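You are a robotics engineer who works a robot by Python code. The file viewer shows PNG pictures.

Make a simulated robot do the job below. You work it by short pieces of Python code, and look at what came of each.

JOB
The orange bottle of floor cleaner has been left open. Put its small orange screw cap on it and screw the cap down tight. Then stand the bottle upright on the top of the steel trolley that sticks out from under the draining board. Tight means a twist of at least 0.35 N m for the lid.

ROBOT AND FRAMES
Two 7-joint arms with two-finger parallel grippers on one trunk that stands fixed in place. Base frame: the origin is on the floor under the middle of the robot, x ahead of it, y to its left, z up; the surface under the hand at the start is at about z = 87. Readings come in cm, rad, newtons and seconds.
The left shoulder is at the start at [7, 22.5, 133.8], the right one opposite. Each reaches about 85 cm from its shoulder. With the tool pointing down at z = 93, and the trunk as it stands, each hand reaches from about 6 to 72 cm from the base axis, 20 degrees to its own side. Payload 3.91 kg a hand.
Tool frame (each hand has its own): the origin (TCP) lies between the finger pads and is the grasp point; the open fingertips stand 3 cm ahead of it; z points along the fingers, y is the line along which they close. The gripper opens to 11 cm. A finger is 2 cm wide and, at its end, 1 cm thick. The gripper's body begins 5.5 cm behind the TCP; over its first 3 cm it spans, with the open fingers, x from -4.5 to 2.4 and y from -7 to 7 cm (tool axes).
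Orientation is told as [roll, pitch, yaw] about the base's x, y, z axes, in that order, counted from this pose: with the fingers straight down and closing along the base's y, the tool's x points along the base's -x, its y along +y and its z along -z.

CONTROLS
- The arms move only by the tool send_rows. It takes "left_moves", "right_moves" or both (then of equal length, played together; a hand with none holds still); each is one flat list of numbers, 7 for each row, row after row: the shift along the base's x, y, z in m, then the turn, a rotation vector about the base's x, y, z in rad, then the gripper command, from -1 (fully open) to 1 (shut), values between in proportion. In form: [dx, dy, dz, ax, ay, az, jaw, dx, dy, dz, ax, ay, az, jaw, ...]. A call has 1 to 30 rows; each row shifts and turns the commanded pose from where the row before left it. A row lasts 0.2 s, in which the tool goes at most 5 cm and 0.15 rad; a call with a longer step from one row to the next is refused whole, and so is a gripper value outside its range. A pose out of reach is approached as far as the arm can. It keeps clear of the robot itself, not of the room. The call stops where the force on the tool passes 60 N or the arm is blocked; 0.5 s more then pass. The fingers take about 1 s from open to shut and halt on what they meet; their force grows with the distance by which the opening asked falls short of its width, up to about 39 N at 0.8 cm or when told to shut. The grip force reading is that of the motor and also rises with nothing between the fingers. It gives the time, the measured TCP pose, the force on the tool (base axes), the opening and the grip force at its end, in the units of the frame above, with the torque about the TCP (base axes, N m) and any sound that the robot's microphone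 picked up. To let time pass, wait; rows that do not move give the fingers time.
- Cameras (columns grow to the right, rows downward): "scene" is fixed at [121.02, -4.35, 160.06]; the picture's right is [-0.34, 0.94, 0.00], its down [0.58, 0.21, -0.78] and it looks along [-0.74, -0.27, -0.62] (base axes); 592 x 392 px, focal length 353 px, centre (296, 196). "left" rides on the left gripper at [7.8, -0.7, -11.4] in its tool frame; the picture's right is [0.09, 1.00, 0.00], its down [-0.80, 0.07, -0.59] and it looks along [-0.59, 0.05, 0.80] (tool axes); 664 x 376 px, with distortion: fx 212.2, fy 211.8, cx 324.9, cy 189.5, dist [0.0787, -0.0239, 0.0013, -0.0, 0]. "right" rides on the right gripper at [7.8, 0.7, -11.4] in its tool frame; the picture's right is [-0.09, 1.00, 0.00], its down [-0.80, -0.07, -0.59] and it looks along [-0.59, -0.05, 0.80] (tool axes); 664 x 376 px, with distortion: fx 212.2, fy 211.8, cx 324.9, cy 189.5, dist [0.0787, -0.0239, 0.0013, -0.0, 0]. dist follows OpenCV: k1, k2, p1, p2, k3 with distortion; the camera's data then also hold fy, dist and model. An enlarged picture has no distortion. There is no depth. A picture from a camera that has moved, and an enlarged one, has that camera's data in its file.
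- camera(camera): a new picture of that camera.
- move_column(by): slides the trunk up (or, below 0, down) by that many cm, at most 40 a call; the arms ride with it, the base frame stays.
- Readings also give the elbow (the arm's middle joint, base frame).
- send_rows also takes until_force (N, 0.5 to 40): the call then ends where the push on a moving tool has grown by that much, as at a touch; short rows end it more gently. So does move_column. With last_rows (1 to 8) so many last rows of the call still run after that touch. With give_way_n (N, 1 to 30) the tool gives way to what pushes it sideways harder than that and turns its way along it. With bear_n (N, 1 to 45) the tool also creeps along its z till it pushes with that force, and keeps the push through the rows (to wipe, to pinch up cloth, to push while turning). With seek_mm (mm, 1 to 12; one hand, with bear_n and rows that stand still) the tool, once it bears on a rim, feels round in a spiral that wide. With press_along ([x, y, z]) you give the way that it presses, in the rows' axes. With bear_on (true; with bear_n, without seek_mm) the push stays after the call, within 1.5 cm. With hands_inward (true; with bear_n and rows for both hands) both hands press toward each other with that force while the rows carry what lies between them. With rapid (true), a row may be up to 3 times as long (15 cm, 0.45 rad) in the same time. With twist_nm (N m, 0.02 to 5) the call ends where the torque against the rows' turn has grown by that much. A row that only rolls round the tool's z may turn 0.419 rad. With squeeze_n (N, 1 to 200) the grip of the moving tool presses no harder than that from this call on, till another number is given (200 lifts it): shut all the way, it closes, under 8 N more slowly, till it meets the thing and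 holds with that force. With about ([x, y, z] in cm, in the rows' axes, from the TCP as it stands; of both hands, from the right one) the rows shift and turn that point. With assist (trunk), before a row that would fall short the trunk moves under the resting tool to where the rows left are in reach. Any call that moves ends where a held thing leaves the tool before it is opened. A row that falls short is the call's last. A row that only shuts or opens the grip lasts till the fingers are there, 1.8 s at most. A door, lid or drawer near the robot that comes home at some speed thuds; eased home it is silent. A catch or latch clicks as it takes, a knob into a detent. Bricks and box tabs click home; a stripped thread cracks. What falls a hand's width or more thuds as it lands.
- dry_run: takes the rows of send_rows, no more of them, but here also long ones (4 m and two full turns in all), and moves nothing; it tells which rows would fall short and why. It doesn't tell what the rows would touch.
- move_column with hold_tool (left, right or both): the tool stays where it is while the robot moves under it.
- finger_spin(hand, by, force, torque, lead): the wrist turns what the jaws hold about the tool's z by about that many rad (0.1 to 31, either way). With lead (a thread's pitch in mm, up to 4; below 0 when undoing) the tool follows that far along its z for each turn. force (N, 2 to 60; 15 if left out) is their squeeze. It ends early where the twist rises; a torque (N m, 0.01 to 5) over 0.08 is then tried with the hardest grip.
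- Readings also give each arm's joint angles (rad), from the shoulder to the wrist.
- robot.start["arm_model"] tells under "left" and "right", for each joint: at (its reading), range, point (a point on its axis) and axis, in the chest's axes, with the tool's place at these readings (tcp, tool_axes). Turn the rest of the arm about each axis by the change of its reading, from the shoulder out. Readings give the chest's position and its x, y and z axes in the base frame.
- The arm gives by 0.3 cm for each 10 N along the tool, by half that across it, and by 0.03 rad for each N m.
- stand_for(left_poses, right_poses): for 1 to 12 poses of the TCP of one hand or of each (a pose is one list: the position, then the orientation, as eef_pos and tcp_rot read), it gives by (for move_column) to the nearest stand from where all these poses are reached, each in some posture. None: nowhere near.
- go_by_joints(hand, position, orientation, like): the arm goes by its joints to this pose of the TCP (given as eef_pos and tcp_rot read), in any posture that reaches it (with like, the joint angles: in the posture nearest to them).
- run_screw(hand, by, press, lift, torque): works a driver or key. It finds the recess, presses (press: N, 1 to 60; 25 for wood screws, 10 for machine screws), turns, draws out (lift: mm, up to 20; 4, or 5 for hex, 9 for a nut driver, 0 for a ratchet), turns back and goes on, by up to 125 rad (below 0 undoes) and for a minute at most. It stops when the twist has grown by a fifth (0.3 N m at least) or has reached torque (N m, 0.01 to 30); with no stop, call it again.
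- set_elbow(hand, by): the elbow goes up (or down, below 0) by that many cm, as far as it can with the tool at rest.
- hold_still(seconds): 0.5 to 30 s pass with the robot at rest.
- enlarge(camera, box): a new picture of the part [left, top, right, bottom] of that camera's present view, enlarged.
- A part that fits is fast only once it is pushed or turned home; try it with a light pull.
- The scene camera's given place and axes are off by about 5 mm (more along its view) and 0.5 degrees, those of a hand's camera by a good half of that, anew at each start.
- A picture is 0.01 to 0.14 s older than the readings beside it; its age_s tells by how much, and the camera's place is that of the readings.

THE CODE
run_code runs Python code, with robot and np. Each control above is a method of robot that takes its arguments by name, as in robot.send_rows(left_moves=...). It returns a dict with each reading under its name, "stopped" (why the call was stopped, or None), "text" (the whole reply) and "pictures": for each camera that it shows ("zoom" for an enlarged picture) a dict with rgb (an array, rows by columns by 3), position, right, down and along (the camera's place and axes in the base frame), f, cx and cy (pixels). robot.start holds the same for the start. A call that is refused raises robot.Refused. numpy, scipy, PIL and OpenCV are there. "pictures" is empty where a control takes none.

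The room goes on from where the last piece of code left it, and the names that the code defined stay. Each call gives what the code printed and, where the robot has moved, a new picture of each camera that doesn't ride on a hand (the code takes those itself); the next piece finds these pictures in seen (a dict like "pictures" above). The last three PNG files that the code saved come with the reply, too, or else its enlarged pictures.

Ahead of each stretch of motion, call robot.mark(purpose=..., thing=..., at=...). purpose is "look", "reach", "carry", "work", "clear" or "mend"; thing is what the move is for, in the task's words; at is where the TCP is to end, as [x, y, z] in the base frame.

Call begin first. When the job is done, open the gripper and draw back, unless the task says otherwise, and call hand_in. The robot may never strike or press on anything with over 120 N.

Request:
begin()

```text
The code runs in /workdir/runs/start0.
t: 0.0
left_eef_pos: [51.44, -0.58, 127.58]
left_tcp_rot: [0.003, 0.002, 0.0]
left_ft_force: [0.8, -0.6, 0.4]
left_torque: [0.0, -0.01, -0.02]
left_opening: 11.01
left_grasp_force: 0.1
left_joint angles: [2.278, 0.014, -1.995, 1.239, -1.461, 0.792, 2.684]
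left_elbow: [30.29, 21.01, 152.57]
right_eef_pos: [33.47, -41.95, 135.57]
right_tcp_rot: [0.001, -0.003, 0.0]
right_ft_force: [-0.2, 0.0, 0.5]
right_torque: [0.0, 0.01, 0.0]
right_opening: 10.98
right_grasp_force: 0.1
right_joint angles: [0.239, 2.56, -0.023, 1.902, -1.464, 0.998, 1.822]
right_elbow: [3.1, -38.82, 158.95]
trunk travel left (down, up): [-83.3, 10.7]
chest position: [0.48, -0.14, 133.88]
chest axes: [[1.0, -0.0002, -0.0033], [0.0002, 1.0, 0.0017], [0.0033, -0.0017, 1.0]]
at 0 s; pictures: scene
```

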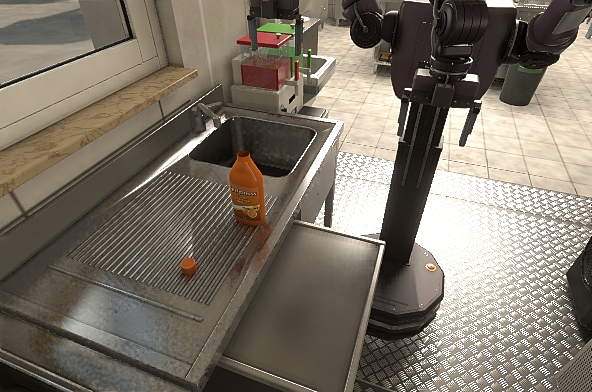

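```python
from PIL import Image
import json
def sv(p,name,s=1):
    im=Image.fromarray(p['rgb'])
    if s!=1: im=im.resize((im.width*s,im.height*s),Image.LANCZOS)
    im.save(name)
def info(p): return {k:(np.round(v,4).tolist() if isinstance(v,(list,np.ndarray)) else v) for k,v in p.items() if k!='rgb'}
print({k:v for k,v in robot.start.items() if k not in('pictures','text')})
S=robot.start['pictures']['scene']; print(info(S))
L0=robot.camera(camera='left')['pictures']['left']; print(info(L0))
R0=robot.camera(camera='right')['pictures']['right']; print(info(R0))
sv(S,'s.png',2); sv(L0,'l.png',2); sv(R0,'r.png',2)
```

```text
{'stopped': None, 't': 0.0, 'left_eef_pos': [51.44, -0.58, 127.58], 'left_tcp_rot': [0.003, 0.002, 0.0], 'left_ft_force': [0.8, -0.6, 0.4], 'left_torque': [0.0, -0.01, -0.02], 'left_opening': 11.01, 'left_grasp_force': 0.1, 'left_joint angles': [2.278, 0.014, -1.995, 1.239, -1.461, 0.792, 2.684], 'left_elbow': [30.29, 21.01, 152.57], 'right_eef_pos': [33.47, -41.95, 135.57], 'right_tcp_rot': [0.001, -0.003, 0.0], 'right_ft_force': [-0.2, 0.0, 0.5], 'right_torque': [0.0, 0.01, 0.0], 'right_opening': 10.98, 'right_grasp_force': 0.1, 'right_joint angles': [0.239, 2.56, -0.023, 1.902, -1.464, 0.998, 1.822], 'right_elbow': [3.1, -38.82, 158.95], 'trunk travel left (down, up)': [-83.3, 10.7], 'chest position': [0.48, -0.14, 133.88], 'chest axes': [[1.0, -0.0002, -0.0033], [0.0002, 1.0, 0.0017], [0.0033, -0.0017, 1.0]], 'arm_model': {'left': {'at': [2.27818, 0.01414, -1.99456, 1.23849, -1.46014, 0.79238, 2.68379], 'range': [[-1.15192, 2.96706], [-0.40143, 2.56563], [-2.56563, 2.56563], [0.03491, 2.51327], [-1.46608, 1.46608], [-2.00713, 2.00713], [-3.00197, 3.00197]], 'point': [[6.55, 15.73, 0.01], [6.55, 22.73, 0.0], [13.37, 22.87, 5.87], [29.84, 21.36, 18.97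], [45.63, -2.44, 18.33], [50.45, -0.1, 13.09], [50.49, -0.11, 7.59]], 'axis': [[0.0, -1.0, 0.0017], [-0.6523, 0.0013, 0.7579], [-0.7579, -0.0152, -0.6522], [0.5902, 0.4099, -0.6954], [-0.6257, -0.3119, -0.715], [-0.4417, 0.8972, -0.0049], [-0.006, 0.0025, 1.0]], 'slides': [False, False, False, False, False, False, False], 'tcp': [50.57, -0.14, -5.91], 'tool_axes': [[-1.0, 0.0003, -0.006], [0.0004, 1.0, -0.0025], [0.006, -0.0025, -1.0]]}, 'right': {'at': [0.23981, 2.56057, -0.02339, 1.90189, -1.46451, 0.99833, 1.82143], 'range': [[-1.15192, 2.96706], [-0.40143, 2.56563], [-2.56563, 2.56563], [0.03491, 2.51327], [-1.46608, 1.46608], [-2.00713, 2.00713], [-3.00197, 3.00197]], 'point': [[6.55, -15.27, 0.07], [6.55, -22.27, 0.08], [4.74, -27.2, 7.39], [2.46, -38.73, 24.9], [30.81, -35.22, 25.22], [32.42, -41.34, 21.18], [32.47, -41.34, 15.68]], 'axis': [[0.0, -1.0, 0.0017], [-0.9706, -0.0004, -0.2407], [-0.2012, -0.5475, 0.8123], [-0.1094, 0.8366, 0.5367], [0.1261, -0.5239, 0.8424], [0.9688, 0.2478, 0.0091], [0.0097, -0.001, -1.0]], 'slides': [False, False, False, False, False, False, False], 'tcp': [32.6, -41.36, 2.18], 'tool_axes': [[-1.0, 0.0003, -0.0097], [0.0003, 1.0, -0.001], [0.0097, -0.001, -1.0]]}}}
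{'position': [121.02, -4.35, 160.06], 'right': [-0.3411, 0.94, 0.0], 'down': [0.585, 0.2123, -0.7828], 'along': [-0.7358, -0.267, -0.6223], 'f': 353.1, 'cx': 296.0, 'cy': 196.0, 'age_s': 0.042}
{'position': [43.64, -1.57, 138.95], 'right': [-0.0877, 0.9962, 0.0011], 'down': [0.8018, 0.07, 0.5935], 'along': [0.5911, 0.053, -0.8048], 'f': 212.2, 'cx': 324.9, 'cy': 189.5, 'fy': 211.8, 'dist': [0.0787, -0.0239, 0.0013, -0.0, 0.0], 'model': 'radial', 'age_s': 0.018}
{'position': [25.69, -41.03, 146.98], 'right': [0.088, 0.9961, 0.002], 'down': [0.7989, -0.0717, 0.5973], 'along': [0.5951, -0.051, -0.8021], 'f': 212.2, 'cx': 324.9, 'cy': 189.5, 'fy': 211.8, 'dist': [0.0787, -0.0239, 0.0013, -0.0, 0.0], 'model': 'radial', 'age_s': 0.017}
at 0 s; pictures: s.png, l.png, r.png
```

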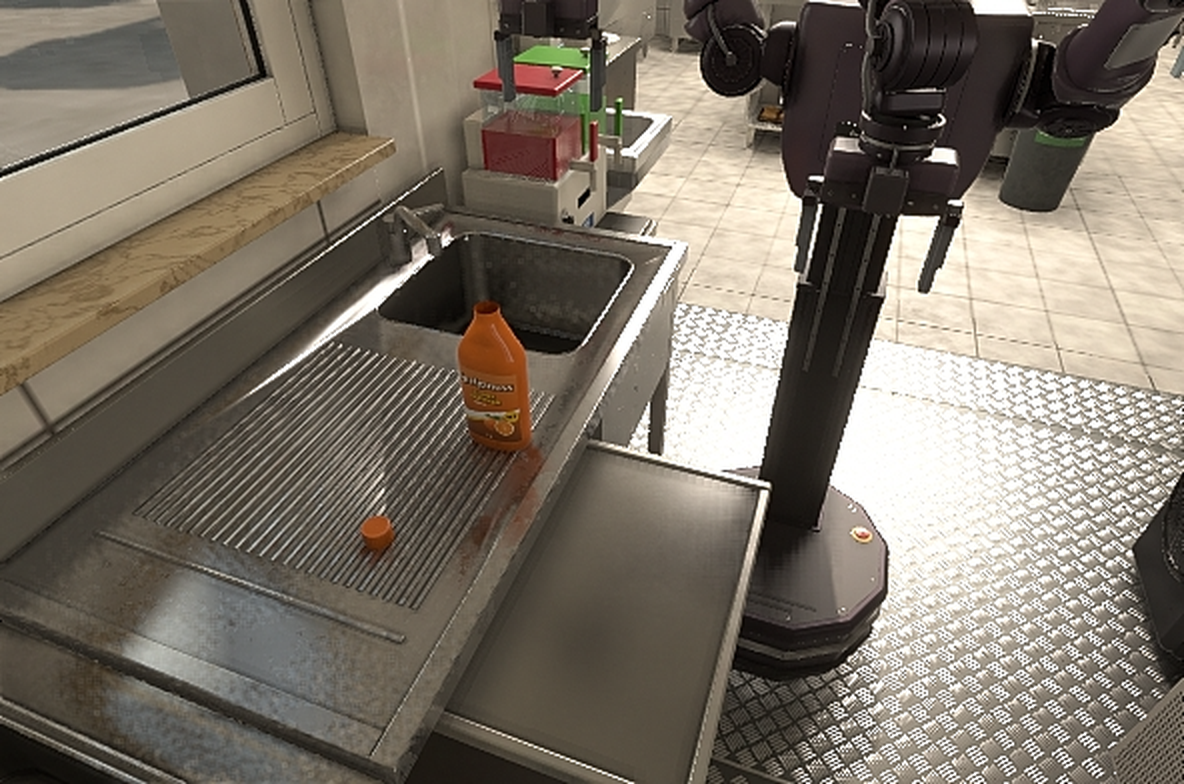

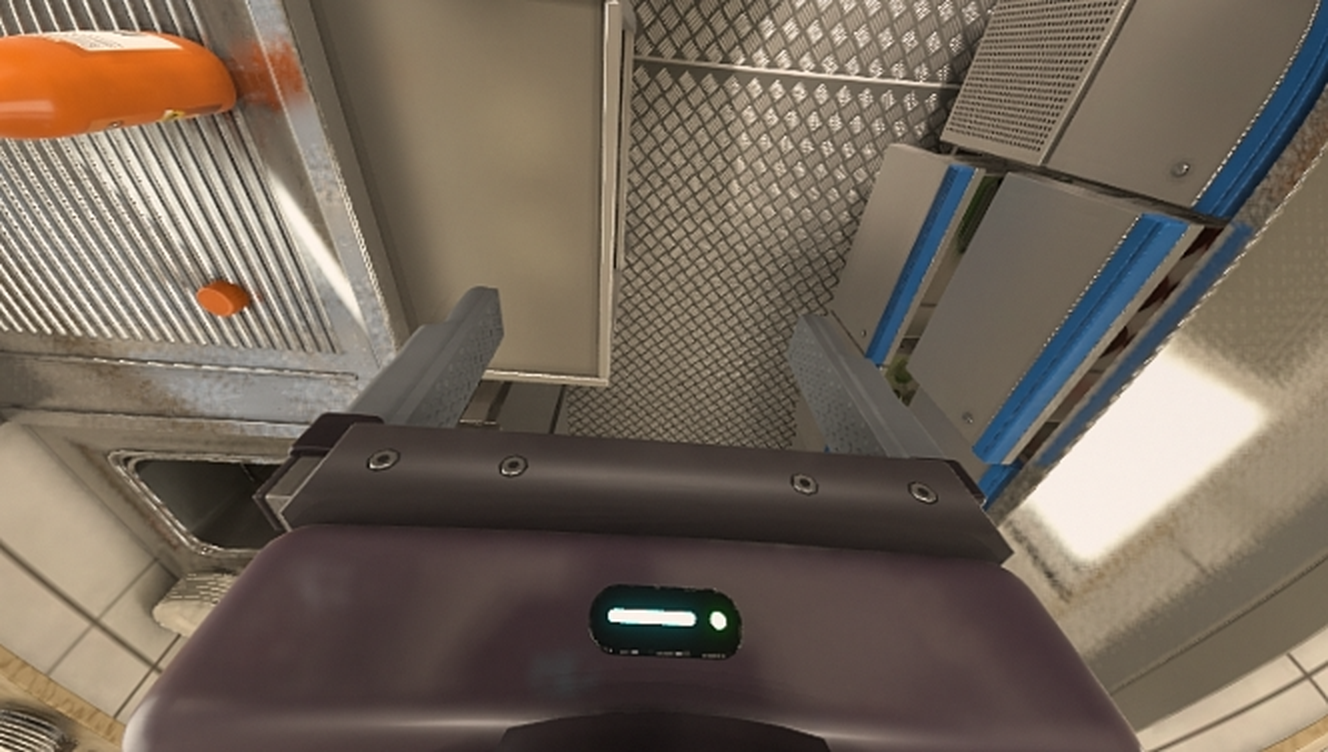

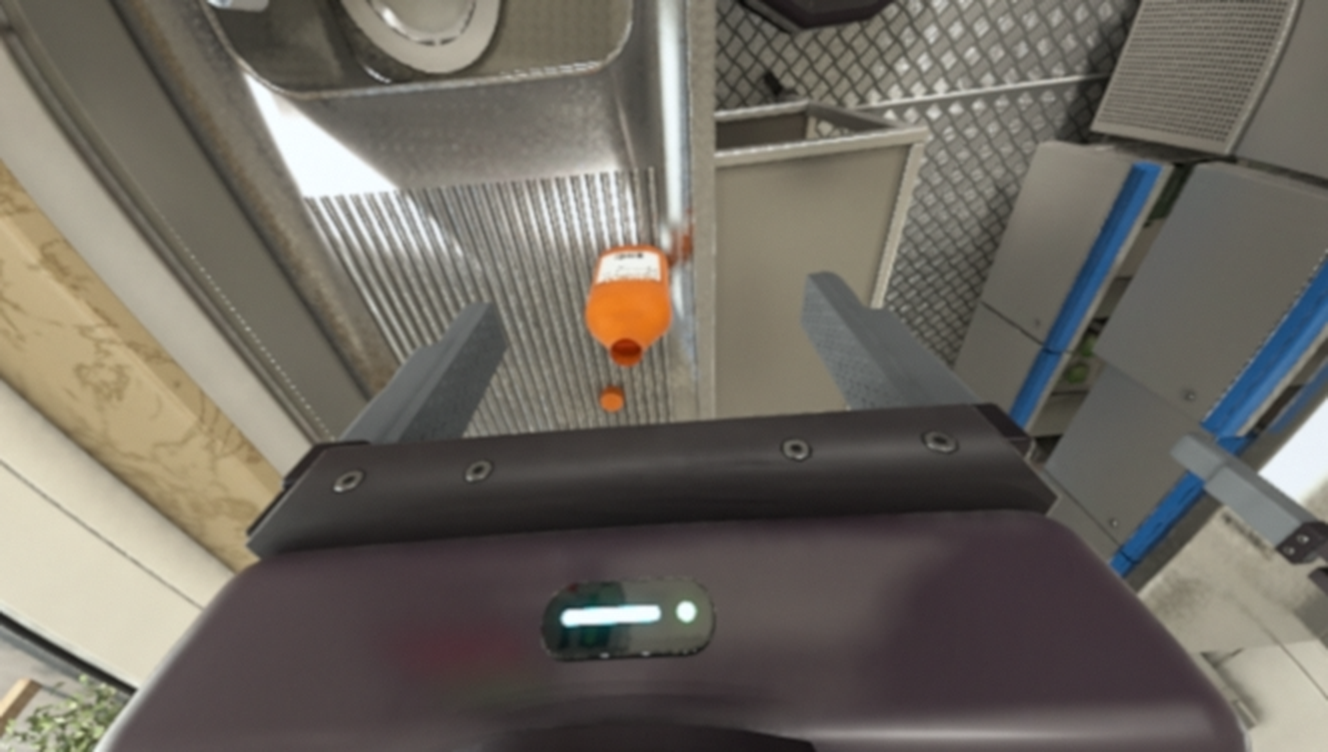

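```python
Z1=robot.enlarge(camera='scene',box=[205,140,305,240])['pictures']['zoom']; print(info(Z1),Z1['rgb'].shape)
Z2=robot.enlarge(camera='scene',box=[160,240,220,300])['pictures']['zoom']; print(info(Z2),Z2['rgb'].shape)
Z3=robot.enlarge(camera='right',box=[265,110,365,215])['pictures']['zoom']; print(info(Z3),Z3['rgb'].shape)
sv(Z1,'a.png');sv(Z2,'b.png');sv(Z3,'c.png')
```

```text
{'position': [121.02, -4.35, 160.06], 'right': [-0.3411, 0.94, 0.0], 'down': [0.585, 0.2123, -0.7828], 'along': [-0.7358, -0.267, -0.6223], 'f': 1384.2, 'cx': 456.7, 'cy': 219.5, 'age_s': 0.042} (392, 592, 3)
{'position': [121.02, -4.35, 160.06], 'right': [-0.3411, 0.94, 0.0], 'down': [0.585, 0.2123, -0.7828], 'along': [-0.7358, -0.267, -0.6223], 'f': 2306.9, 'cx': 988.5, 'cy': -287.5, 'age_s': 0.042} (392, 592, 3)
{'position': [25.69, -41.03, 146.98], 'right': [0.088, 0.9961, 0.002], 'down': [0.7989, -0.0717, 0.5973], 'along': [0.5951, -0.051, -0.8021], 'f': 765.2, 'cx': 367.1, 'cy': 284.5, 'age_s': 0.017} (377, 664, 3)
at 0 s; pictures: a.png, b.png, c.png
```

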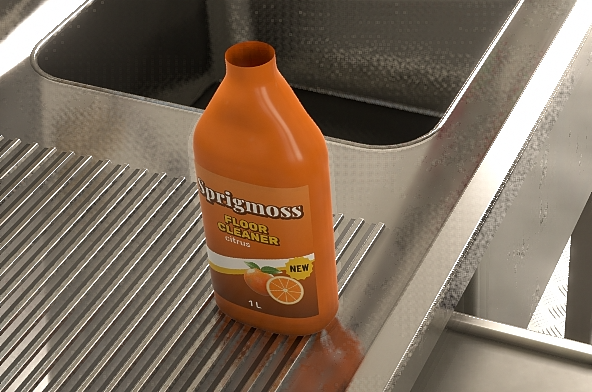

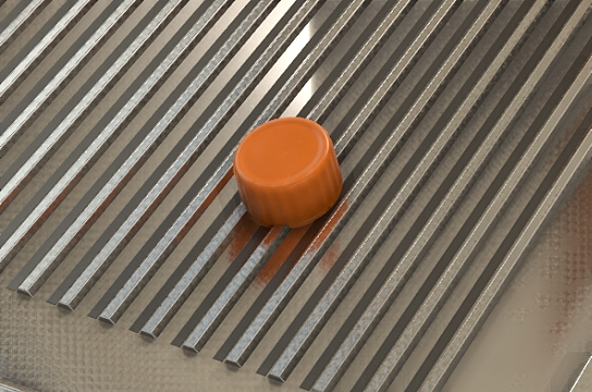

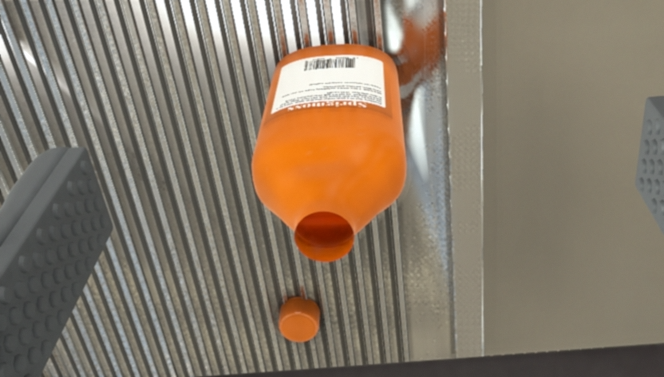

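```python
Z4=robot.enlarge(camera='scene',box=[223,143,263,170])['pictures']['zoom']; print(info(Z4),Z4['rgb'].shape)
Z5=robot.enlarge(camera='right',box=[280,160,346,212])['pictures']['zoom']; print(info(Z5),Z5['rgb'].shape)
Z6=robot.enlarge(camera='left',box=[80,128,145,170])['pictures']['zoom']; print(info(Z6),Z6['rgb'].shape)
sv(Z4,'a.png',2);sv(Z5,'b.png',2);sv(Z6,'c.png',2)
```

```text
{'position': [121.02, -4.35, 160.06], 'right': [-0.3411, 0.94, 0.0], 'down': [0.585, 0.2123, -0.7828], 'along': [-0.7358, -0.267, -0.6223], 'f': 5126.5, 'cx': 1065.5, 'cy': 769.5, 'age_s': 0.042} (392, 592, 3)
{'position': [25.69, -41.03, 146.98], 'right': [0.088, 0.9961, 0.002], 'down': [0.7989, -0.0717, 0.5973], 'along': [0.5951, -0.051, -0.8021], 'f': 1536.6, 'cx': 417.6, 'cy': 213.8, 'age_s': 0.017} (377, 664, 3)
{'position': [43.64, -1.57, 138.95], 'right': [-0.0877, 0.9962, 0.0011], 'down': [0.8018, 0.07, 0.5935], 'along': [0.5911, 0.053, -0.8048], 'f': 1974.8, 'cx': 2209.1, 'cy': 551.1, 'age_s': 0.018} (377, 664, 3)
at 0 s; pictures: a.png, b.png, c.png
```

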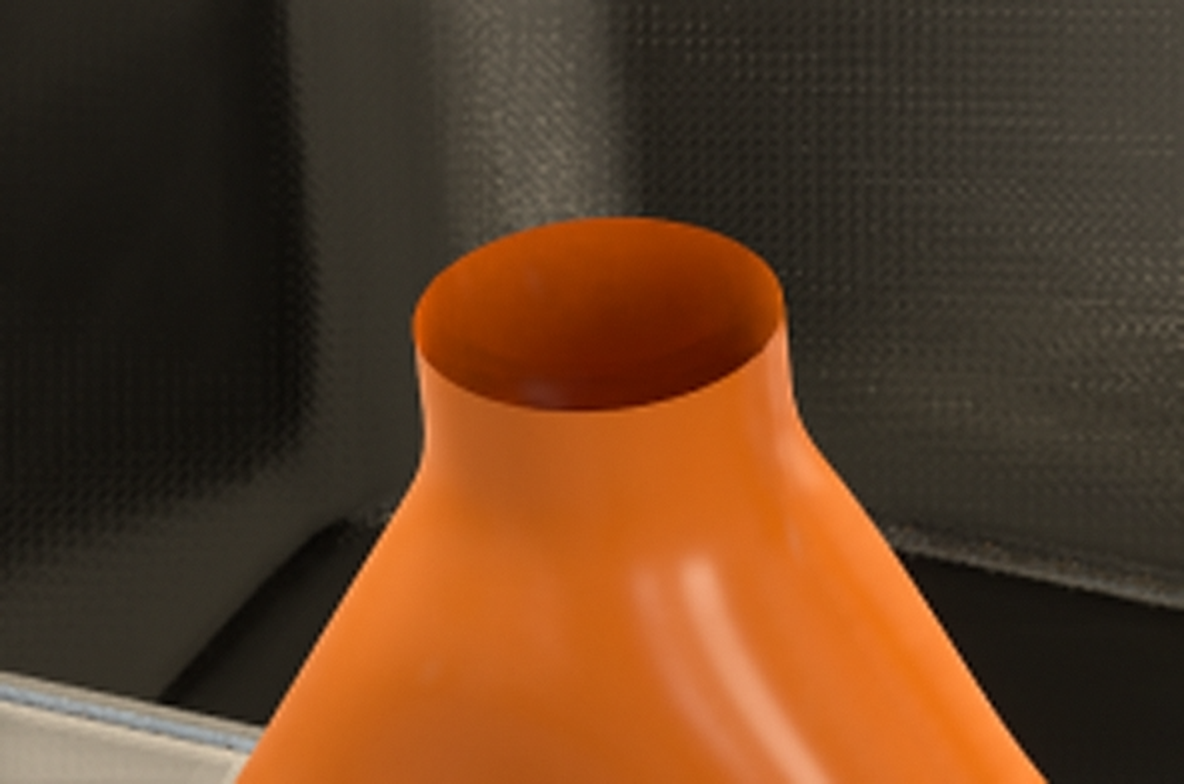

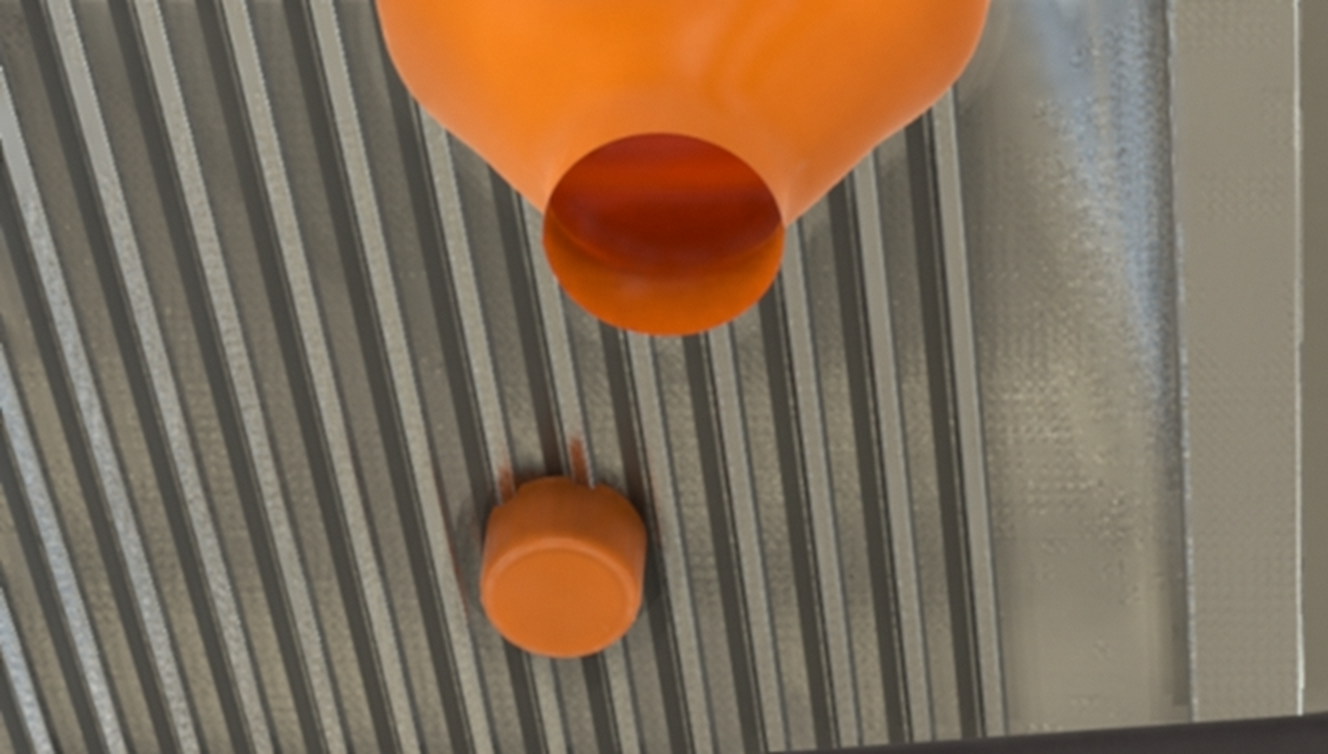

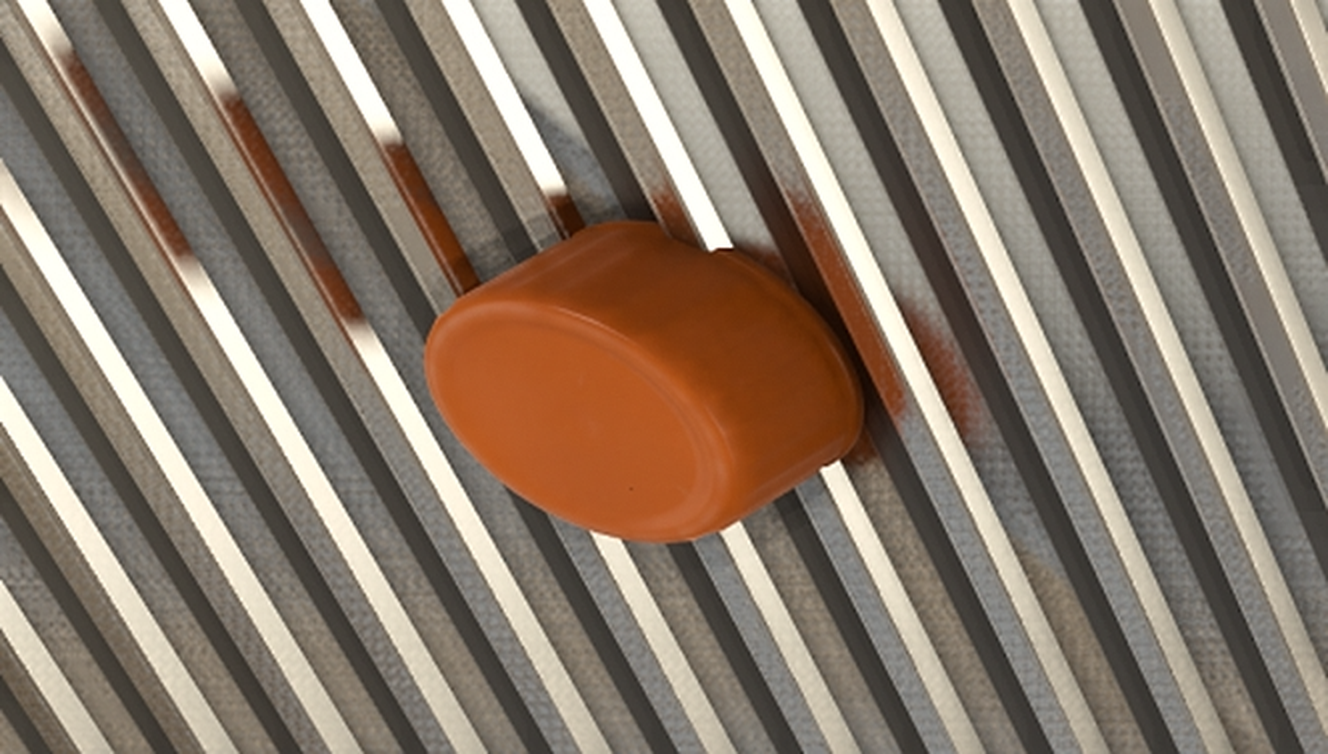

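```python
import cv2
from scipy.spatial.transform import Rotation as Rot
from scipy.optimize import least_squares
def ray(p,u,v):
    if 'dist' in p:
        K=np.array([[p['f'],0,p['cx']],[0,p['fy'],p['cy']],[0,0,1.]])
        x,y=cv2.undistortPoints(np.array([[[u,v]]],float),K,np.array(p['dist']))[0,0]
    else: x,y=(u-p['cx'])/p['f'],(v-p['cy'])/p['f']
    d=x*np.array(p['right'])+y*np.array(p['down'])+np.array(p['along'])
    return np.array(p['position'],float),d/np.linalg.norm(d)
def proj(p,X):
    X=np.atleast_2d(X)-np.array(p['position'])
    z=X@np.array(p['along']);x=X@np.array(p['right'])/z;y=X@np.array(p['down'])/z
    if 'dist' in p:
        k1,k2,p1,p2,k3=p['dist'];r2=x*x+y*y;c=1+k1*r2+k2*r2*r2
        x,y=x*c+2*p1*x*y+p2*(r2+2*x*x),y*c+p1*(r2+2*y*y)+2*p2*x*y
    return np.c_[x*p['f']+p['cx'],y*p.get('fy',p['f'])+p['cy']]
def tri(*rs):
    A=np.zeros((3,3));b=np.zeros(3)
    for o,d in rs:
        M=np.eye(3)-np.outer(d,d);A+=M;b+=M@o
    X=np.linalg.solve(A,b)
    return X.round(2),[round(float(np.linalg.norm(np.cross(X-o,d))),2) for o,d in rs]
def atz(r,z):
    o,d=r;return (o+d*(z-o[2])/d[2]).round(2)
neck=tri(ray(Z4,599/2,314/2),ray(Z5,664/2,235/2));print('neck',neck)
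print('cap',tri(ray(Z2,281,151),ray(Z5,561/2,597/2),ray(Z6,575/2,418/2)))
print('cap',tri(ray(Z2,281,151),ray(Z5,561/2,597/2)),tri(ray(Z5,561/2,597/2),ray(Z6,575/2,418/2)),tri(ray(Z2,281,151),ray(Z6,575/2,418/2)))
X=neck[0]
print('neck dia',(784-414)/2/Z4['f']*((X-Z4['position'])@np.array(Z4['along'])),(784-543)/2/Z5['f']*((X-Z5['position'])@np.array(Z5['along'])))
print('trolley corner near robot',tri(ray(S,769/2,485/2),ray(R0,926/2,131/2)))
print('trolley far corner',atz(ray(L0,608/2,384/2),72))
for z in (84,85,86,87,88): print(z,atz(ray(Z1,275,335),z),atz(ray(Z3,335,45),z), atz(ray(Z2,295,227),z), atz(ray(Z5,560/2,476/2),z))
```

```text
neck (array([ 49.48, -45.46, 109.94]), [0.07, 0.07])
cap (array([ 73.05, -51.91,  89.26]), [0.26, 0.09, 0.33])
cap (array([ 73.16, -51.8 ,  89.09]), [0.05, 0.05]) (array([ 72.65, -51.73,  89.82]), [0.05, 0.05]) (array([ 73.03, -52.02,  89.18]), [0.29, 0.29])
neck dia 3.421234356773627 3.4577793384745537
trolley corner near robot (array([37.73, -4.62, 78.99]), [0.14, 0.14])
trolley far corner [94.75 -5.28 72.  ]
84 [ 49.98 -45.57  84.  ] [ 47.43 -45.51  84.  ] [ 73.03 -52.29  84.  ] [ 73.33 -52.26  84.  ]
85 [ 50.92 -45.03  85.  ] [ 47.08 -45.44  85.  ] [ 73.66 -51.66  85.  ] [ 72.58 -52.08  85.  ]
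86 [ 51.85 -44.49  86.  ] [ 46.73 -45.37  86.  ] [ 74.29 -51.03  86.  ] [ 71.82 -51.9   86.  ]
87 [ 52.78 -43.95  87.  ] [ 46.39 -45.3   87.  ] [ 74.92 -50.4   87.  ] [ 71.06 -51.72  87.  ]
88 [ 53.72 -43.41  88.  ] [ 46.04 -45.22  88.  ] [ 75.55 -49.77  88.  ] [ 70.31 -51.54  88.  ]
at 0 s; pictures: none, as the robot has not moved
```

```python
Z7=robot.enlarge(camera='left',box=[0,0,170,100])['pictures']['zoom']; print(info(Z7),Z7['rgb'].shape)
Z8=robot.enlarge(camera='scene',box=[200,200,400,392])['pictures']['zoom']; print(info(Z8),Z8['rgb'].shape)
sv(Z7,'a.png',2);sv(Z8,'b.png',2);sv(Z3,'c.png',2)
AM=robot.start['arm_model']
def fk(hand,q,chest=np.array([0.48,-0.14,133.88]),all=False):
    m=AM[hand];R=np.eye(3);t=np.zeros(3);pts=[]
    for i in range(7):
        a=np.array(m['axis'][i]);a=a/np.linalg.norm(a);p=np.array(m['point'][i])
        pts.append(R@p+t+chest)
        Ri=Rot.from_rotvec(a*(q[i]-m['at'][i])).as_matrix()
        t=R@(p-Ri@p)+t;R=R@Ri
    P=R@np.array(m['tcp'])+t+chest;T=R@np.array(m['tool_axes']).T
    return (P,T,np.array(pts)) if all else (P,T)
for h in('left','right'):
    P,T,pts=fk(h,np.array([0,0,0,0.035,0,0,0]),all=True);print(h,P.round(1),T.round(2),pts.round(1))
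```

```text
{'position': [43.64, -1.57, 138.95], 'right': [-0.0877, 0.9962, 0.0011], 'down': [0.8018, 0.07, 0.5935], 'along': [0.5911, 0.053, -0.8048], 'f': 775.3, 'cx': 1184.5, 'cy': 686.6, 'age_s': 0.018} (377, 664, 3)
{'position': [121.02, -4.35, 160.06], 'right': [-0.3411, 0.94, 0.0], 'down': [0.585, 0.2123, -0.7828], 'along': [-0.7358, -0.267, -0.6223], 'f': 720.9, 'cx': 287.8, 'cy': -8.2, 'age_s': 0.042} (392, 592, 3)
left [ 9.2 22.5 48.9] [[-1.    0.    0.04]
 [-0.    1.   -0.  ]
 [-0.04 -0.   -1.  ]] [[  7.   15.6 133.9]
 [  7.   22.6 133.9]
 [  7.1  22.6 124.9]
 [  9.1  22.5 103.9]
 [  8.2  22.5  75.3]
 [  8.5  22.5  67.8]
 [  8.7  22.5  62.3]]
right [  9.2 -22.6  48.9] [[-1.    0.    0.04]
 [ 0.    1.   -0.  ]
 [-0.04 -0.   -1.  ]] [[  7.  -15.4 134. ]
 [  7.  -22.4 134. ]
 [  7.1 -22.4 125. ]
 [  9.1 -22.5 104. ]
 [  8.2 -22.5  75.4]
 [  8.5 -22.5  67.9]
 [  8.7 -22.5  62.4]]
at 0 s; pictures: a.png, b.png, c.png
```

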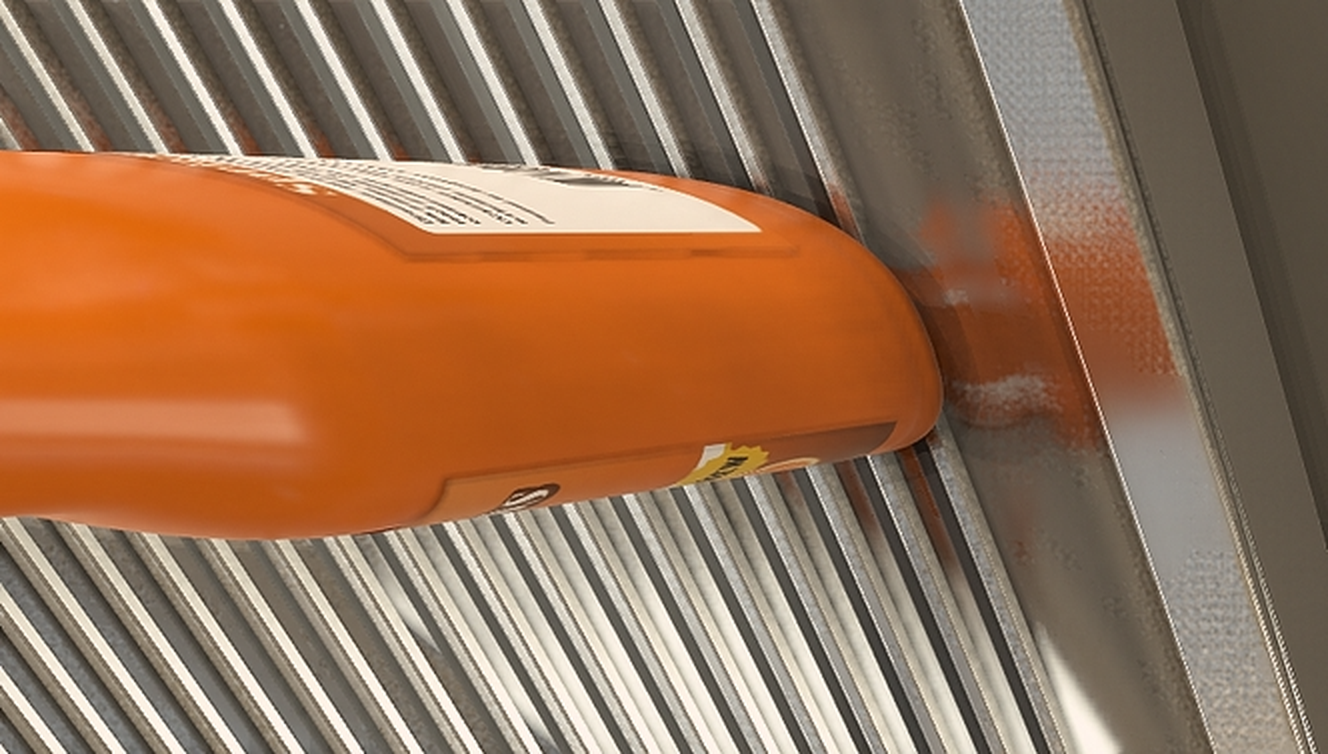

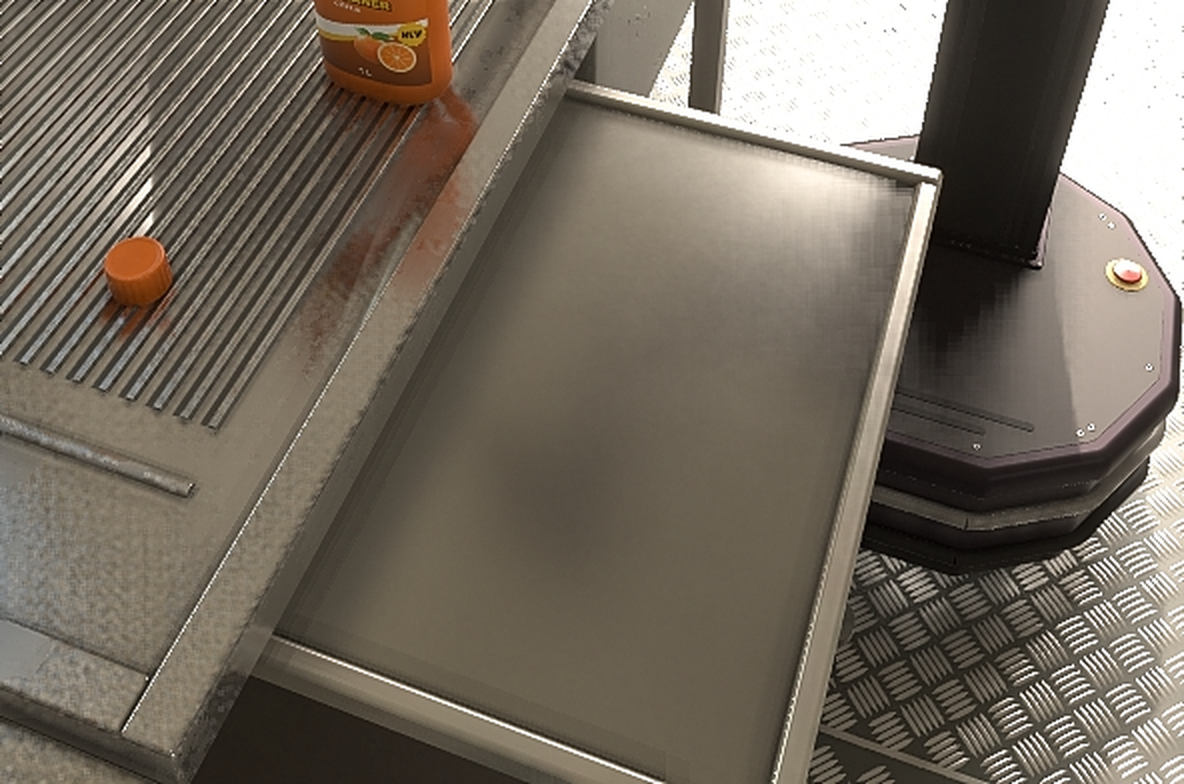

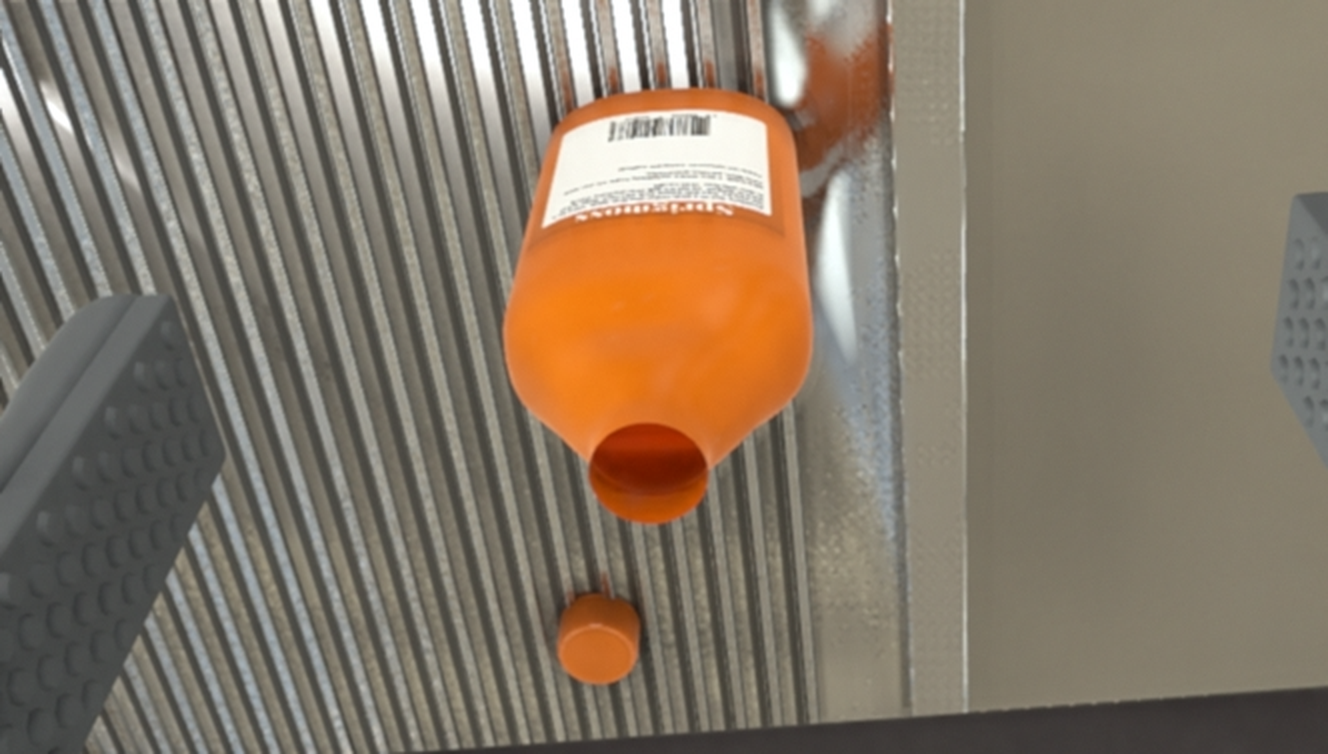

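```python
def omask(p):
    h=cv2.cvtColor(p['rgb'],cv2.COLOR_RGB2HSV)
    return ((h[...,0]<22)&(h[...,0]>3)&(h[...,1]>140)&(h[...,2]>70)).astype(np.uint8)
# hand-picked silhouette points
sil={ 'Z1':(Z1,[(194,150),(200,205),(208,265),(215,297),(240,323),(270,332),(300,335),(325,328),(337,310),(336,265),(332,205),(327,150)]),
 'Z3':(Z3,[(u/2,v/2) for u,v in [(504,335),(520,260),(545,150),(570,111),(620,94),(680,88),(740,92),(780,112),(797,150),(805,240),(812,330)]]),
 'Z7':(Z7,[(u/2,v/2) for u,v in [(100,152),(300,156),(500,163),(650,174),(760,195),(860,245),(920,310),(943,380),(930,432),(860,458),(700,484),(500,513),(300,538)]])}
from scipy.spatial import ConvexHull
def body(par,zs=None):
    cx,cy,yaw,a,b,n,z0,z1=par
    t=np.linspace(0,2*np.pi,120,endpoint=False)
    e=np.c_[b*np.sign(np.cos(t))*abs(np.cos(t))**(2/n),a*np.sign(np.sin(t))*abs(np.sin(t))**(2/n)]
    Rm=np.array([[np.cos(yaw),-np.sin(yaw)],[np.sin(yaw),np.cos(yaw)]])
    out=[]
    for z,s in((z0,0.93),(z0+0.6,1),(z1,1)):
        out.append(np.c_[(e*s)@Rm.T+[cx,cy],np.full(len(t),z)])
    return np.vstack(out)
def res(par):
    B=body(par);r=[]
    for k,(p,pts) in sil.items():
        uv=proj(p,B);H=ConvexHull(uv)
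        dep=(np.array([49.5,-45.5,95])-p['position'])@np.array(p['along'])
        for q in pts: r.append((H.equations[:,:2]@q+H.equations[:,2]).max()*dep/p['f'])
    r.append((par[7]-103)*0.05)
    return np.array(r)
f=least_squares(res,[49.5,-45.5,0,4.6,3.1,2.8,86.6,103]);print(f.x.round(2),np.abs(f.fun).max().round(2));BP=f.x
# draining board edge
for z in(87,88,89):print(z,[atz(ray(Z8,u/2,v/2),z) for u,v in[(178,757),(400,350),(590,30),(123,733),(500,120)]],[atz(ray(Z3,u/2,v/2),z) for u,v in[(963,20),(967,700),(893,20),(908,700)]],[atz(ray(Z7,u/2,v/2),z) for u,v in[(1060,10),(1310,740),(965,10),(1235,740)]])
for z in(77,78,79,80):print(z,[atz(ray(Z8,u/2,v/2),z) for u,v in[(940,176),(568,84),(275,640),(808,783)]],atz(ray(L0,608/2,384/2),z),atz(ray(L0,620/2,5/2),z),atz(ray(R0,926/2,131/2),z))
```

```text
[ 4.9430e+01 -4.5520e+01 -5.0000e-02  5.0300e+00  3.1200e+00  2.5600e+00
  8.6890e+01  1.0264e+02] 0.36
87 [array([ 98.03, -33.26,  87.  ]), array([ 72.48, -33.49,  87.  ]), array([ 39.74, -32.65,  87.  ]), array([ 97.97, -36.42,  87.  ]), array([ 51.5 , -35.43,  87.  ])] [array([ 44.68, -33.73,  87.  ]), array([ 79.77, -33.49,  87.  ]), array([ 44.44, -36.42,  87.  ]), array([ 79.5 , -36.56,  87.  ])] [array([ 42.08, -34.81,  87.  ]), array([ 59.68, -34.09,  87.  ]), array([ 42.29, -37.2 ,  87.  ]), array([ 59.89, -36.48,  87.  ])]
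88 [array([ 98.35, -32.86,  88.  ]), array([ 73.15, -33.09,  88.  ]), array([ 40.85, -32.26,  88.  ]), array([ 98.29, -35.98,  88.  ]), array([ 52.46, -35.  ,  88.  ])] [array([ 44.36, -33.85,  88.  ]), array([ 78.87, -33.61,  88.  ]), array([ 44.13, -36.5 ,  88.  ]), array([ 78.6 , -36.63,  88.  ])] [array([ 42.11, -34.17,  88.  ]), array([ 59.37, -33.46,  88.  ]), array([ 42.32, -36.52,  88.  ]), array([ 59.58, -35.8 ,  88.  ])]
89 [array([ 98.66, -32.46,  89.  ]), array([ 73.81, -32.69,  89.  ]), array([ 41.96, -31.87,  89.  ]), array([ 98.6 , -35.54,  89.  ]), array([ 53.41, -34.58,  89.  ])] [array([ 44.05, -33.97,  89.  ]), array([ 77.97, -33.74,  89.  ]), array([ 43.81, -36.57,  89.  ]), array([ 77.7 , -36.71,  89.  ])] [array([ 42.14, -33.54,  89.  ]), array([ 59.06, -32.84,  89.  ]), array([ 42.35, -35.83,  89.  ]), array([ 59.26, -35.13,  89.  ])]
77 [array([36.  , -4.48, 77.  ]), array([ 35.94, -35.91,  77.  ]), array([ 87.21, -35.44,  77.  ]), array([84.34, -4.18, 77.  ])] [90.94 -5.   77.  ] [39.71 -5.05 77.  ] [38.04 -3.4  77.  ]
78 [array([37.02, -4.47, 78.  ]), array([ 36.96, -35.53,  78.  ]), array([ 87.62, -35.07,  78.  ]), array([84.79, -4.18, 78.  ])] [90.17 -4.95 78.  ] [39.78 -4.99 78.  ] [37.86 -3.94 78.  ]
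79 [array([38.04, -4.47, 79.  ]), array([ 37.99, -35.15,  79.  ]), array([ 88.03, -34.69,  79.  ]), array([85.23, -4.18, 79.  ])] [89.41 -4.89 79.  ] [39.84 -4.94 79.  ] [37.68 -4.48 79.  ]
80 [array([39.07, -4.47, 80.  ]), array([ 39.01, -34.77,  80.  ]), array([ 88.43, -34.32,  80.  ]), array([85.67, -4.18, 80.  ])] [88.65 -4.84 80.  ] [39.9  -4.88 80.  ] [37.51 -5.01 80.  ]
at 0 s; pictures: none, as the robot has not moved
```

```python
R0m=np.array([[-1,0,0],[0,1,0],[0,0,-1.]])
def T2rpy(T): return Rot.from_matrix(T@R0m.T).as_euler('xyz')
def rpy2T(r): return Rot.from_euler('xyz',r).as_matrix()@R0m
def Tof(z,y):
    z=np.array(z,float);z/=np.linalg.norm(z);y=np.array(y,float);y-=z*(y@z);y/=np.linalg.norm(y);return np.c_[np.cross(y,z),y,z]
def dirv(az,el): az,el=np.radians([az,el]);return np.array([np.cos(el)*np.cos(az),np.cos(el)*np.sin(az),-np.sin(el)])
def Taz(az,el,flip=False):
    # fingers along azimuth az, el degrees below level, closing line level; flip=False: camera on the underside/near side
    y=np.array([-np.sin(np.radians(az)),np.cos(np.radians(az)),0])
    return Tof(dirv(az,el),-y if flip else y)
rng=np.random.default_rng(0)
def ik(hand,P,T,cz,q0=None,n=6,marg=0.03):
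    lo,hi=np.array(AM[hand]['range']).T;lo=lo+marg;hi=hi-marg;ch=np.array([0.48,-0.14,cz]);out=[]
    def r(q):
        p,t=fk(hand,q,ch);return np.r_[p-P,20*Rot.from_matrix(t@T.T).as_rotvec()]
    for i in range(n):
        s=np.clip(q0,lo+1e-3,hi-1e-3) if (q0 is not None and i==0) else rng.uniform(lo,hi)
        f=least_squares(r,s,bounds=(lo,hi),max_nfev=60);out.append((np.linalg.norm(f.fun),f.x))
    out.sort(key=lambda a:a[0]);return out
for az in(-93,-80,-70):
  for el in (0,15):
    for cz in (98,108,118):
        o=ik('left',np.array([49.45,-45.5,96]),Taz(az,el,True),cz,n=4)[0]
        print(az,el,cz,round(o[0],2),o[1].round(2))
```

```text
-93 0 98 3.51 [ 1.52 -0.37 -1.57  0.86 -0.    0.33 -1.62]
-93 0 108 4.09 [ 1.3  -0.37 -1.57  0.83 -0.01  0.35 -1.84]
-93 0 118 23.28 [ 1.2  -0.37  2.54  0.06  1.33 -0.6  -0.28]
-93 15 98 17.68 [ 0.66 -0.37 -0.83  1.32 -0.43 -0.3   2.97]
-93 15 108 4.37 [ 1.45 -0.37 -1.63  0.86 -0.18  0.29 -1.74]
-93 15 118 12.36 [ 0.6  -0.37 -0.8   0.99 -0.59 -0.1   2.97]
-80 0 98 2.45 [ 1.51 -0.37 -1.57  0.95  0.01  0.06 -1.62]
-80 0 108 12.8 [ 0.51 -0.37 -0.85  1.21 -0.36 -0.08  2.97]
-80 0 118 11.13 [ 0.47 -0.37 -0.84  1.06 -0.39  0.    2.97]
-80 15 98 3.22 [ 1.68 -0.37 -1.59  0.95 -0.22  0.08 -1.47]
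-80 15 108 3.35 [ 1.41 -0.37 -1.58  0.93 -0.18  0.04 -1.73]
-80 15 118 4.32 [ 1.17 -0.37 -1.58  0.87 -0.13  0.05 -1.97]
-70 0 98 2.43 [ 1.51 -0.37 -1.57  1.02  0.02 -0.16 -1.63]
-70 0 108 2.92 [ 1.24 -0.37 -1.57  0.97  0.09 -0.1  -1.89]
-70 0 118 10.64 [ 0.42 -0.37 -0.89  1.12 -0.25 -0.03  2.97]
-70 15 98 3.22 [ 1.66 -0.37 -1.56  1.02 -0.25 -0.13 -1.45]
-70 15 108 3.26 [ 1.38 -0.37 -1.56  1.   -0.17 -0.17 -1.73]
-70 15 118 4.1 [ 1.13 -0.37 -1.57  0.92 -0.08 -0.13 -1.98]
at 0 s; pictures: none, as the robot has not moved
```

```python
ST=dict(robot.start)
def pose(h): return np.array(ST[h+'_eef_pos'],float),rpy2T(ST[h+'_tcp_rot'])
def longrows(P,T,wps,jaw=-1):
    rows=[]
    for p,t in wps:
        p=np.array(p,float);rows+=list((p-P)/100)+list(Rot.from_matrix(t@T.T).as_rotvec())+[jaw];P,T=p,t
    return [float(x) for x in rows]
def Tyaw(d): return rpy2T([0,0,np.radians(d)])
dz=np.array([0,0,18.])
H=np.array([48,-17,115.])
wr=[(np.array([49.5,-45.5,116])+dz,Tyaw(0)),(np.array([49.5,-45.5,111.8])+dz,Tyaw(0)),(np.array([49.5,-45.5,115])+dz,Tyaw(0)),(H+dz,Tyaw(20)),(H+[0,0,5]+dz,Tyaw(20)),
 (np.array([66,-48,100])+dz,Taz(-24,62)),(np.array([72.2,-51.4,90.2])+dz,Taz(-24,62)),(np.array([66,-48,100])+dz,Taz(-24,62)),(H+[0,0,5]+dz,Taz(0,62)),(H+[0,0,1]+dz,Taz(0,62)),(H+dz,Tyaw(0))]
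d=robot.dry_run(right_moves=longrows(*pose('right'),wr));print(d['text'])
for az in(-60,-75,-90):
  for fl in(False,True):
    T=Taz(az,20,fl);G=np.array([48,-17,103.])+dz
    wl=[(G-T[:,2]*10,T),(G,T),(G-[0,0,12],T),(G-[0,0,12]-T[:,2]*10,T)]
    d=robot.dry_run(left_moves=longrows(*pose('left'),wl));print(az,fl,d['text'])
print({k:v for k,v in d.items() if k!='text'})
```

```text
right hand would fall short: row 1, 3, 4, 5, 6, 7, 11 (row 1: joint 2, 5 at its end (1 is at the shoulder); short by 4.0 cm and 0.0 rad; another posture of the arm reaches the last pose; with assist the robot looks for a place from which the rows are in reach)
-60 False every row is in reach
-60 True left hand would fall short: row 1, 2, 3, 4 (row 1: joint 5, 7 at its end (1 is at the shoulder); short by 10.2 cm and 1.92 rad; another posture of the arm reaches the last pose; with assist the robot looks for a place from which the rows are in reach)
-75 False every row is in reach
-75 True left hand would fall short: row 1, 2, 3, 4 (row 1: joint 5, 7 at its end (1 is at the shoulder); short by 8.0 cm and 1.658 rad; another posture of the arm reaches the last pose; with assist the robot looks for a place from which the rows are in reach)
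-90 False every row is in reach
-90 True left hand would fall short: row 1, 2, 3, 4 (row 1: joint 5, 7 at its end (1 is at the shoulder); short by 6.2 cm and 1.396 rad; another posture of the arm reaches the last pose; with assist the robot looks for a place from which the rows are in reach)
{'stopped': None, 'left hand would fall short': 'row 1, 2, 3, 4 (row 1: joint 5, 7 at its end (1 is at the shoulder); short by 6.2 cm and 1.396 rad; another posture of the arm reaches the last pose; with assist the robot looks for a place from which the rows are in reach)', 'pictures': {}}
at 0 s; pictures: scene
```

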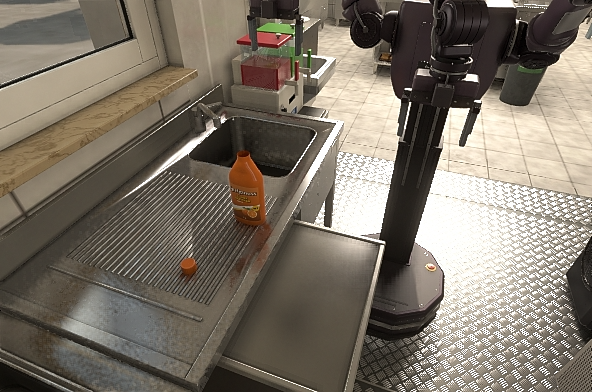

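```python
def fam(hand,P,T,cz,n=30):
    o=[q for e,q in ik(hand,np.array(P,float),T,cz,n=n,marg=0.0) if e<0.05]
    lo,hi=np.array(AM[hand]['range']).T
    o.sort(key=lambda q:-np.minimum(q-lo,hi-q).min())
    return [(round(np.minimum(q-lo,hi-q).min(),2),q.round(2),fk(hand,q,np.array([0.48,-0.14,cz]),True)[2][3].round(0)) for q in o]
for cz in(116,122):
  for nm,P,T in(('neck',[49.5,-45.5,112],Tyaw(0)),('H',[48,-17,115],Tyaw(20)),('cap',[72.2,-51.4,90.2],Taz(-24,60))):
    f=fam('right',P,T,cz,16);print(cz,nm,len(f))
    for x in f[:4]:print('   ',x)
```

```text
116 neck 3
    (np.float64(0.16), array([ 2.42,  0.01,  2.12,  1.33,  1.3 ,  0.95, -2.79]), array([ 27., -24., 138.]))
    (np.float64(0.0), array([2.67, 0.1 , 2.48, 1.5 , 0.54, 1.16, 3.  ]), array([ 22., -27., 142.]))
    (np.float64(0.0), array([-0.5 ,  2.48,  0.32,  1.27, -1.47,  0.85,  1.71]), array([ 20., -40., 136.]))
116 H 1
    (np.float64(0.0), array([ 2.58,  0.42, -2.24,  1.59, -1.46,  0.88,  2.12]), array([ 23., -33., 139.]))
116 cap 4
    (np.float64(0.69), array([ 0.97,  0.29,  0.29,  0.77,  0.25, -1.24, -0.26]), array([ 32., -32., 102.]))
    (np.float64(0.43), array([ 1.29,  0.17,  0.79,  0.47,  0.92, -0.79, -1.15]), array([ 36., -29., 109.]))
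    (np.float64(0.42), array([ 1.25,  0.63, -0.6 ,  0.45, -0.94, -0.74,  1.2 ]), array([ 31., -39., 110.]))
    (np.float64(0.35), array([ 1.53,  0.61, -1.65,  0.39, -0.99, -0.03,  1.79]), array([ 33., -38., 115.]))
122 neck 4
    (np.float64(0.02), array([2.57, 0.09, 2.46, 1.56, 0.55, 1.  , 2.98]), array([ 24., -26., 146.]))
    (np.float64(0.02), array([2.57, 0.09, 2.46, 1.56, 0.55, 1.  , 2.98]), array([ 24., -26., 146.]))
    (np.float64(0.01), array([ 2.17, -0.09,  1.89,  1.37,  1.45,  0.64, -2.79]), array([ 32., -22., 139.]))
    (np.float64(0.0), array([2.56, 0.09, 2.45, 1.56, 0.58, 1.  , 3.  ]), array([ 24., -26., 146.]))
122 H 1
    (np.float64(0.0), array([ 2.39,  0.54, -2.09,  1.69, -1.46,  0.68,  2.22]), array([ 26., -36., 141.]))
122 cap 8
    (np.float64(0.49), array([ 1.01,  0.53, -0.16,  0.53, -0.59, -0.93,  0.73]), array([ 30., -37., 110.]))
    (np.float64(0.35), array([ 1.49,  0.55, -2.09,  0.39, -0.76,  0.26,  2.11]), array([ 33., -37., 119.]))
    (np.float64(0.28), array([ 1.23,  0.58, -0.72,  0.31, -0.82, -0.59,  1.16]), array([ 32., -38., 115.]))
    (np.float64(0.08), array([ 1.36,  0.5 , -1.12,  0.12, -0.87, -0.3 ,  1.35]), array([ 34., -35., 117.]))
at 0 s; pictures: none, as the robot has not moved
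```

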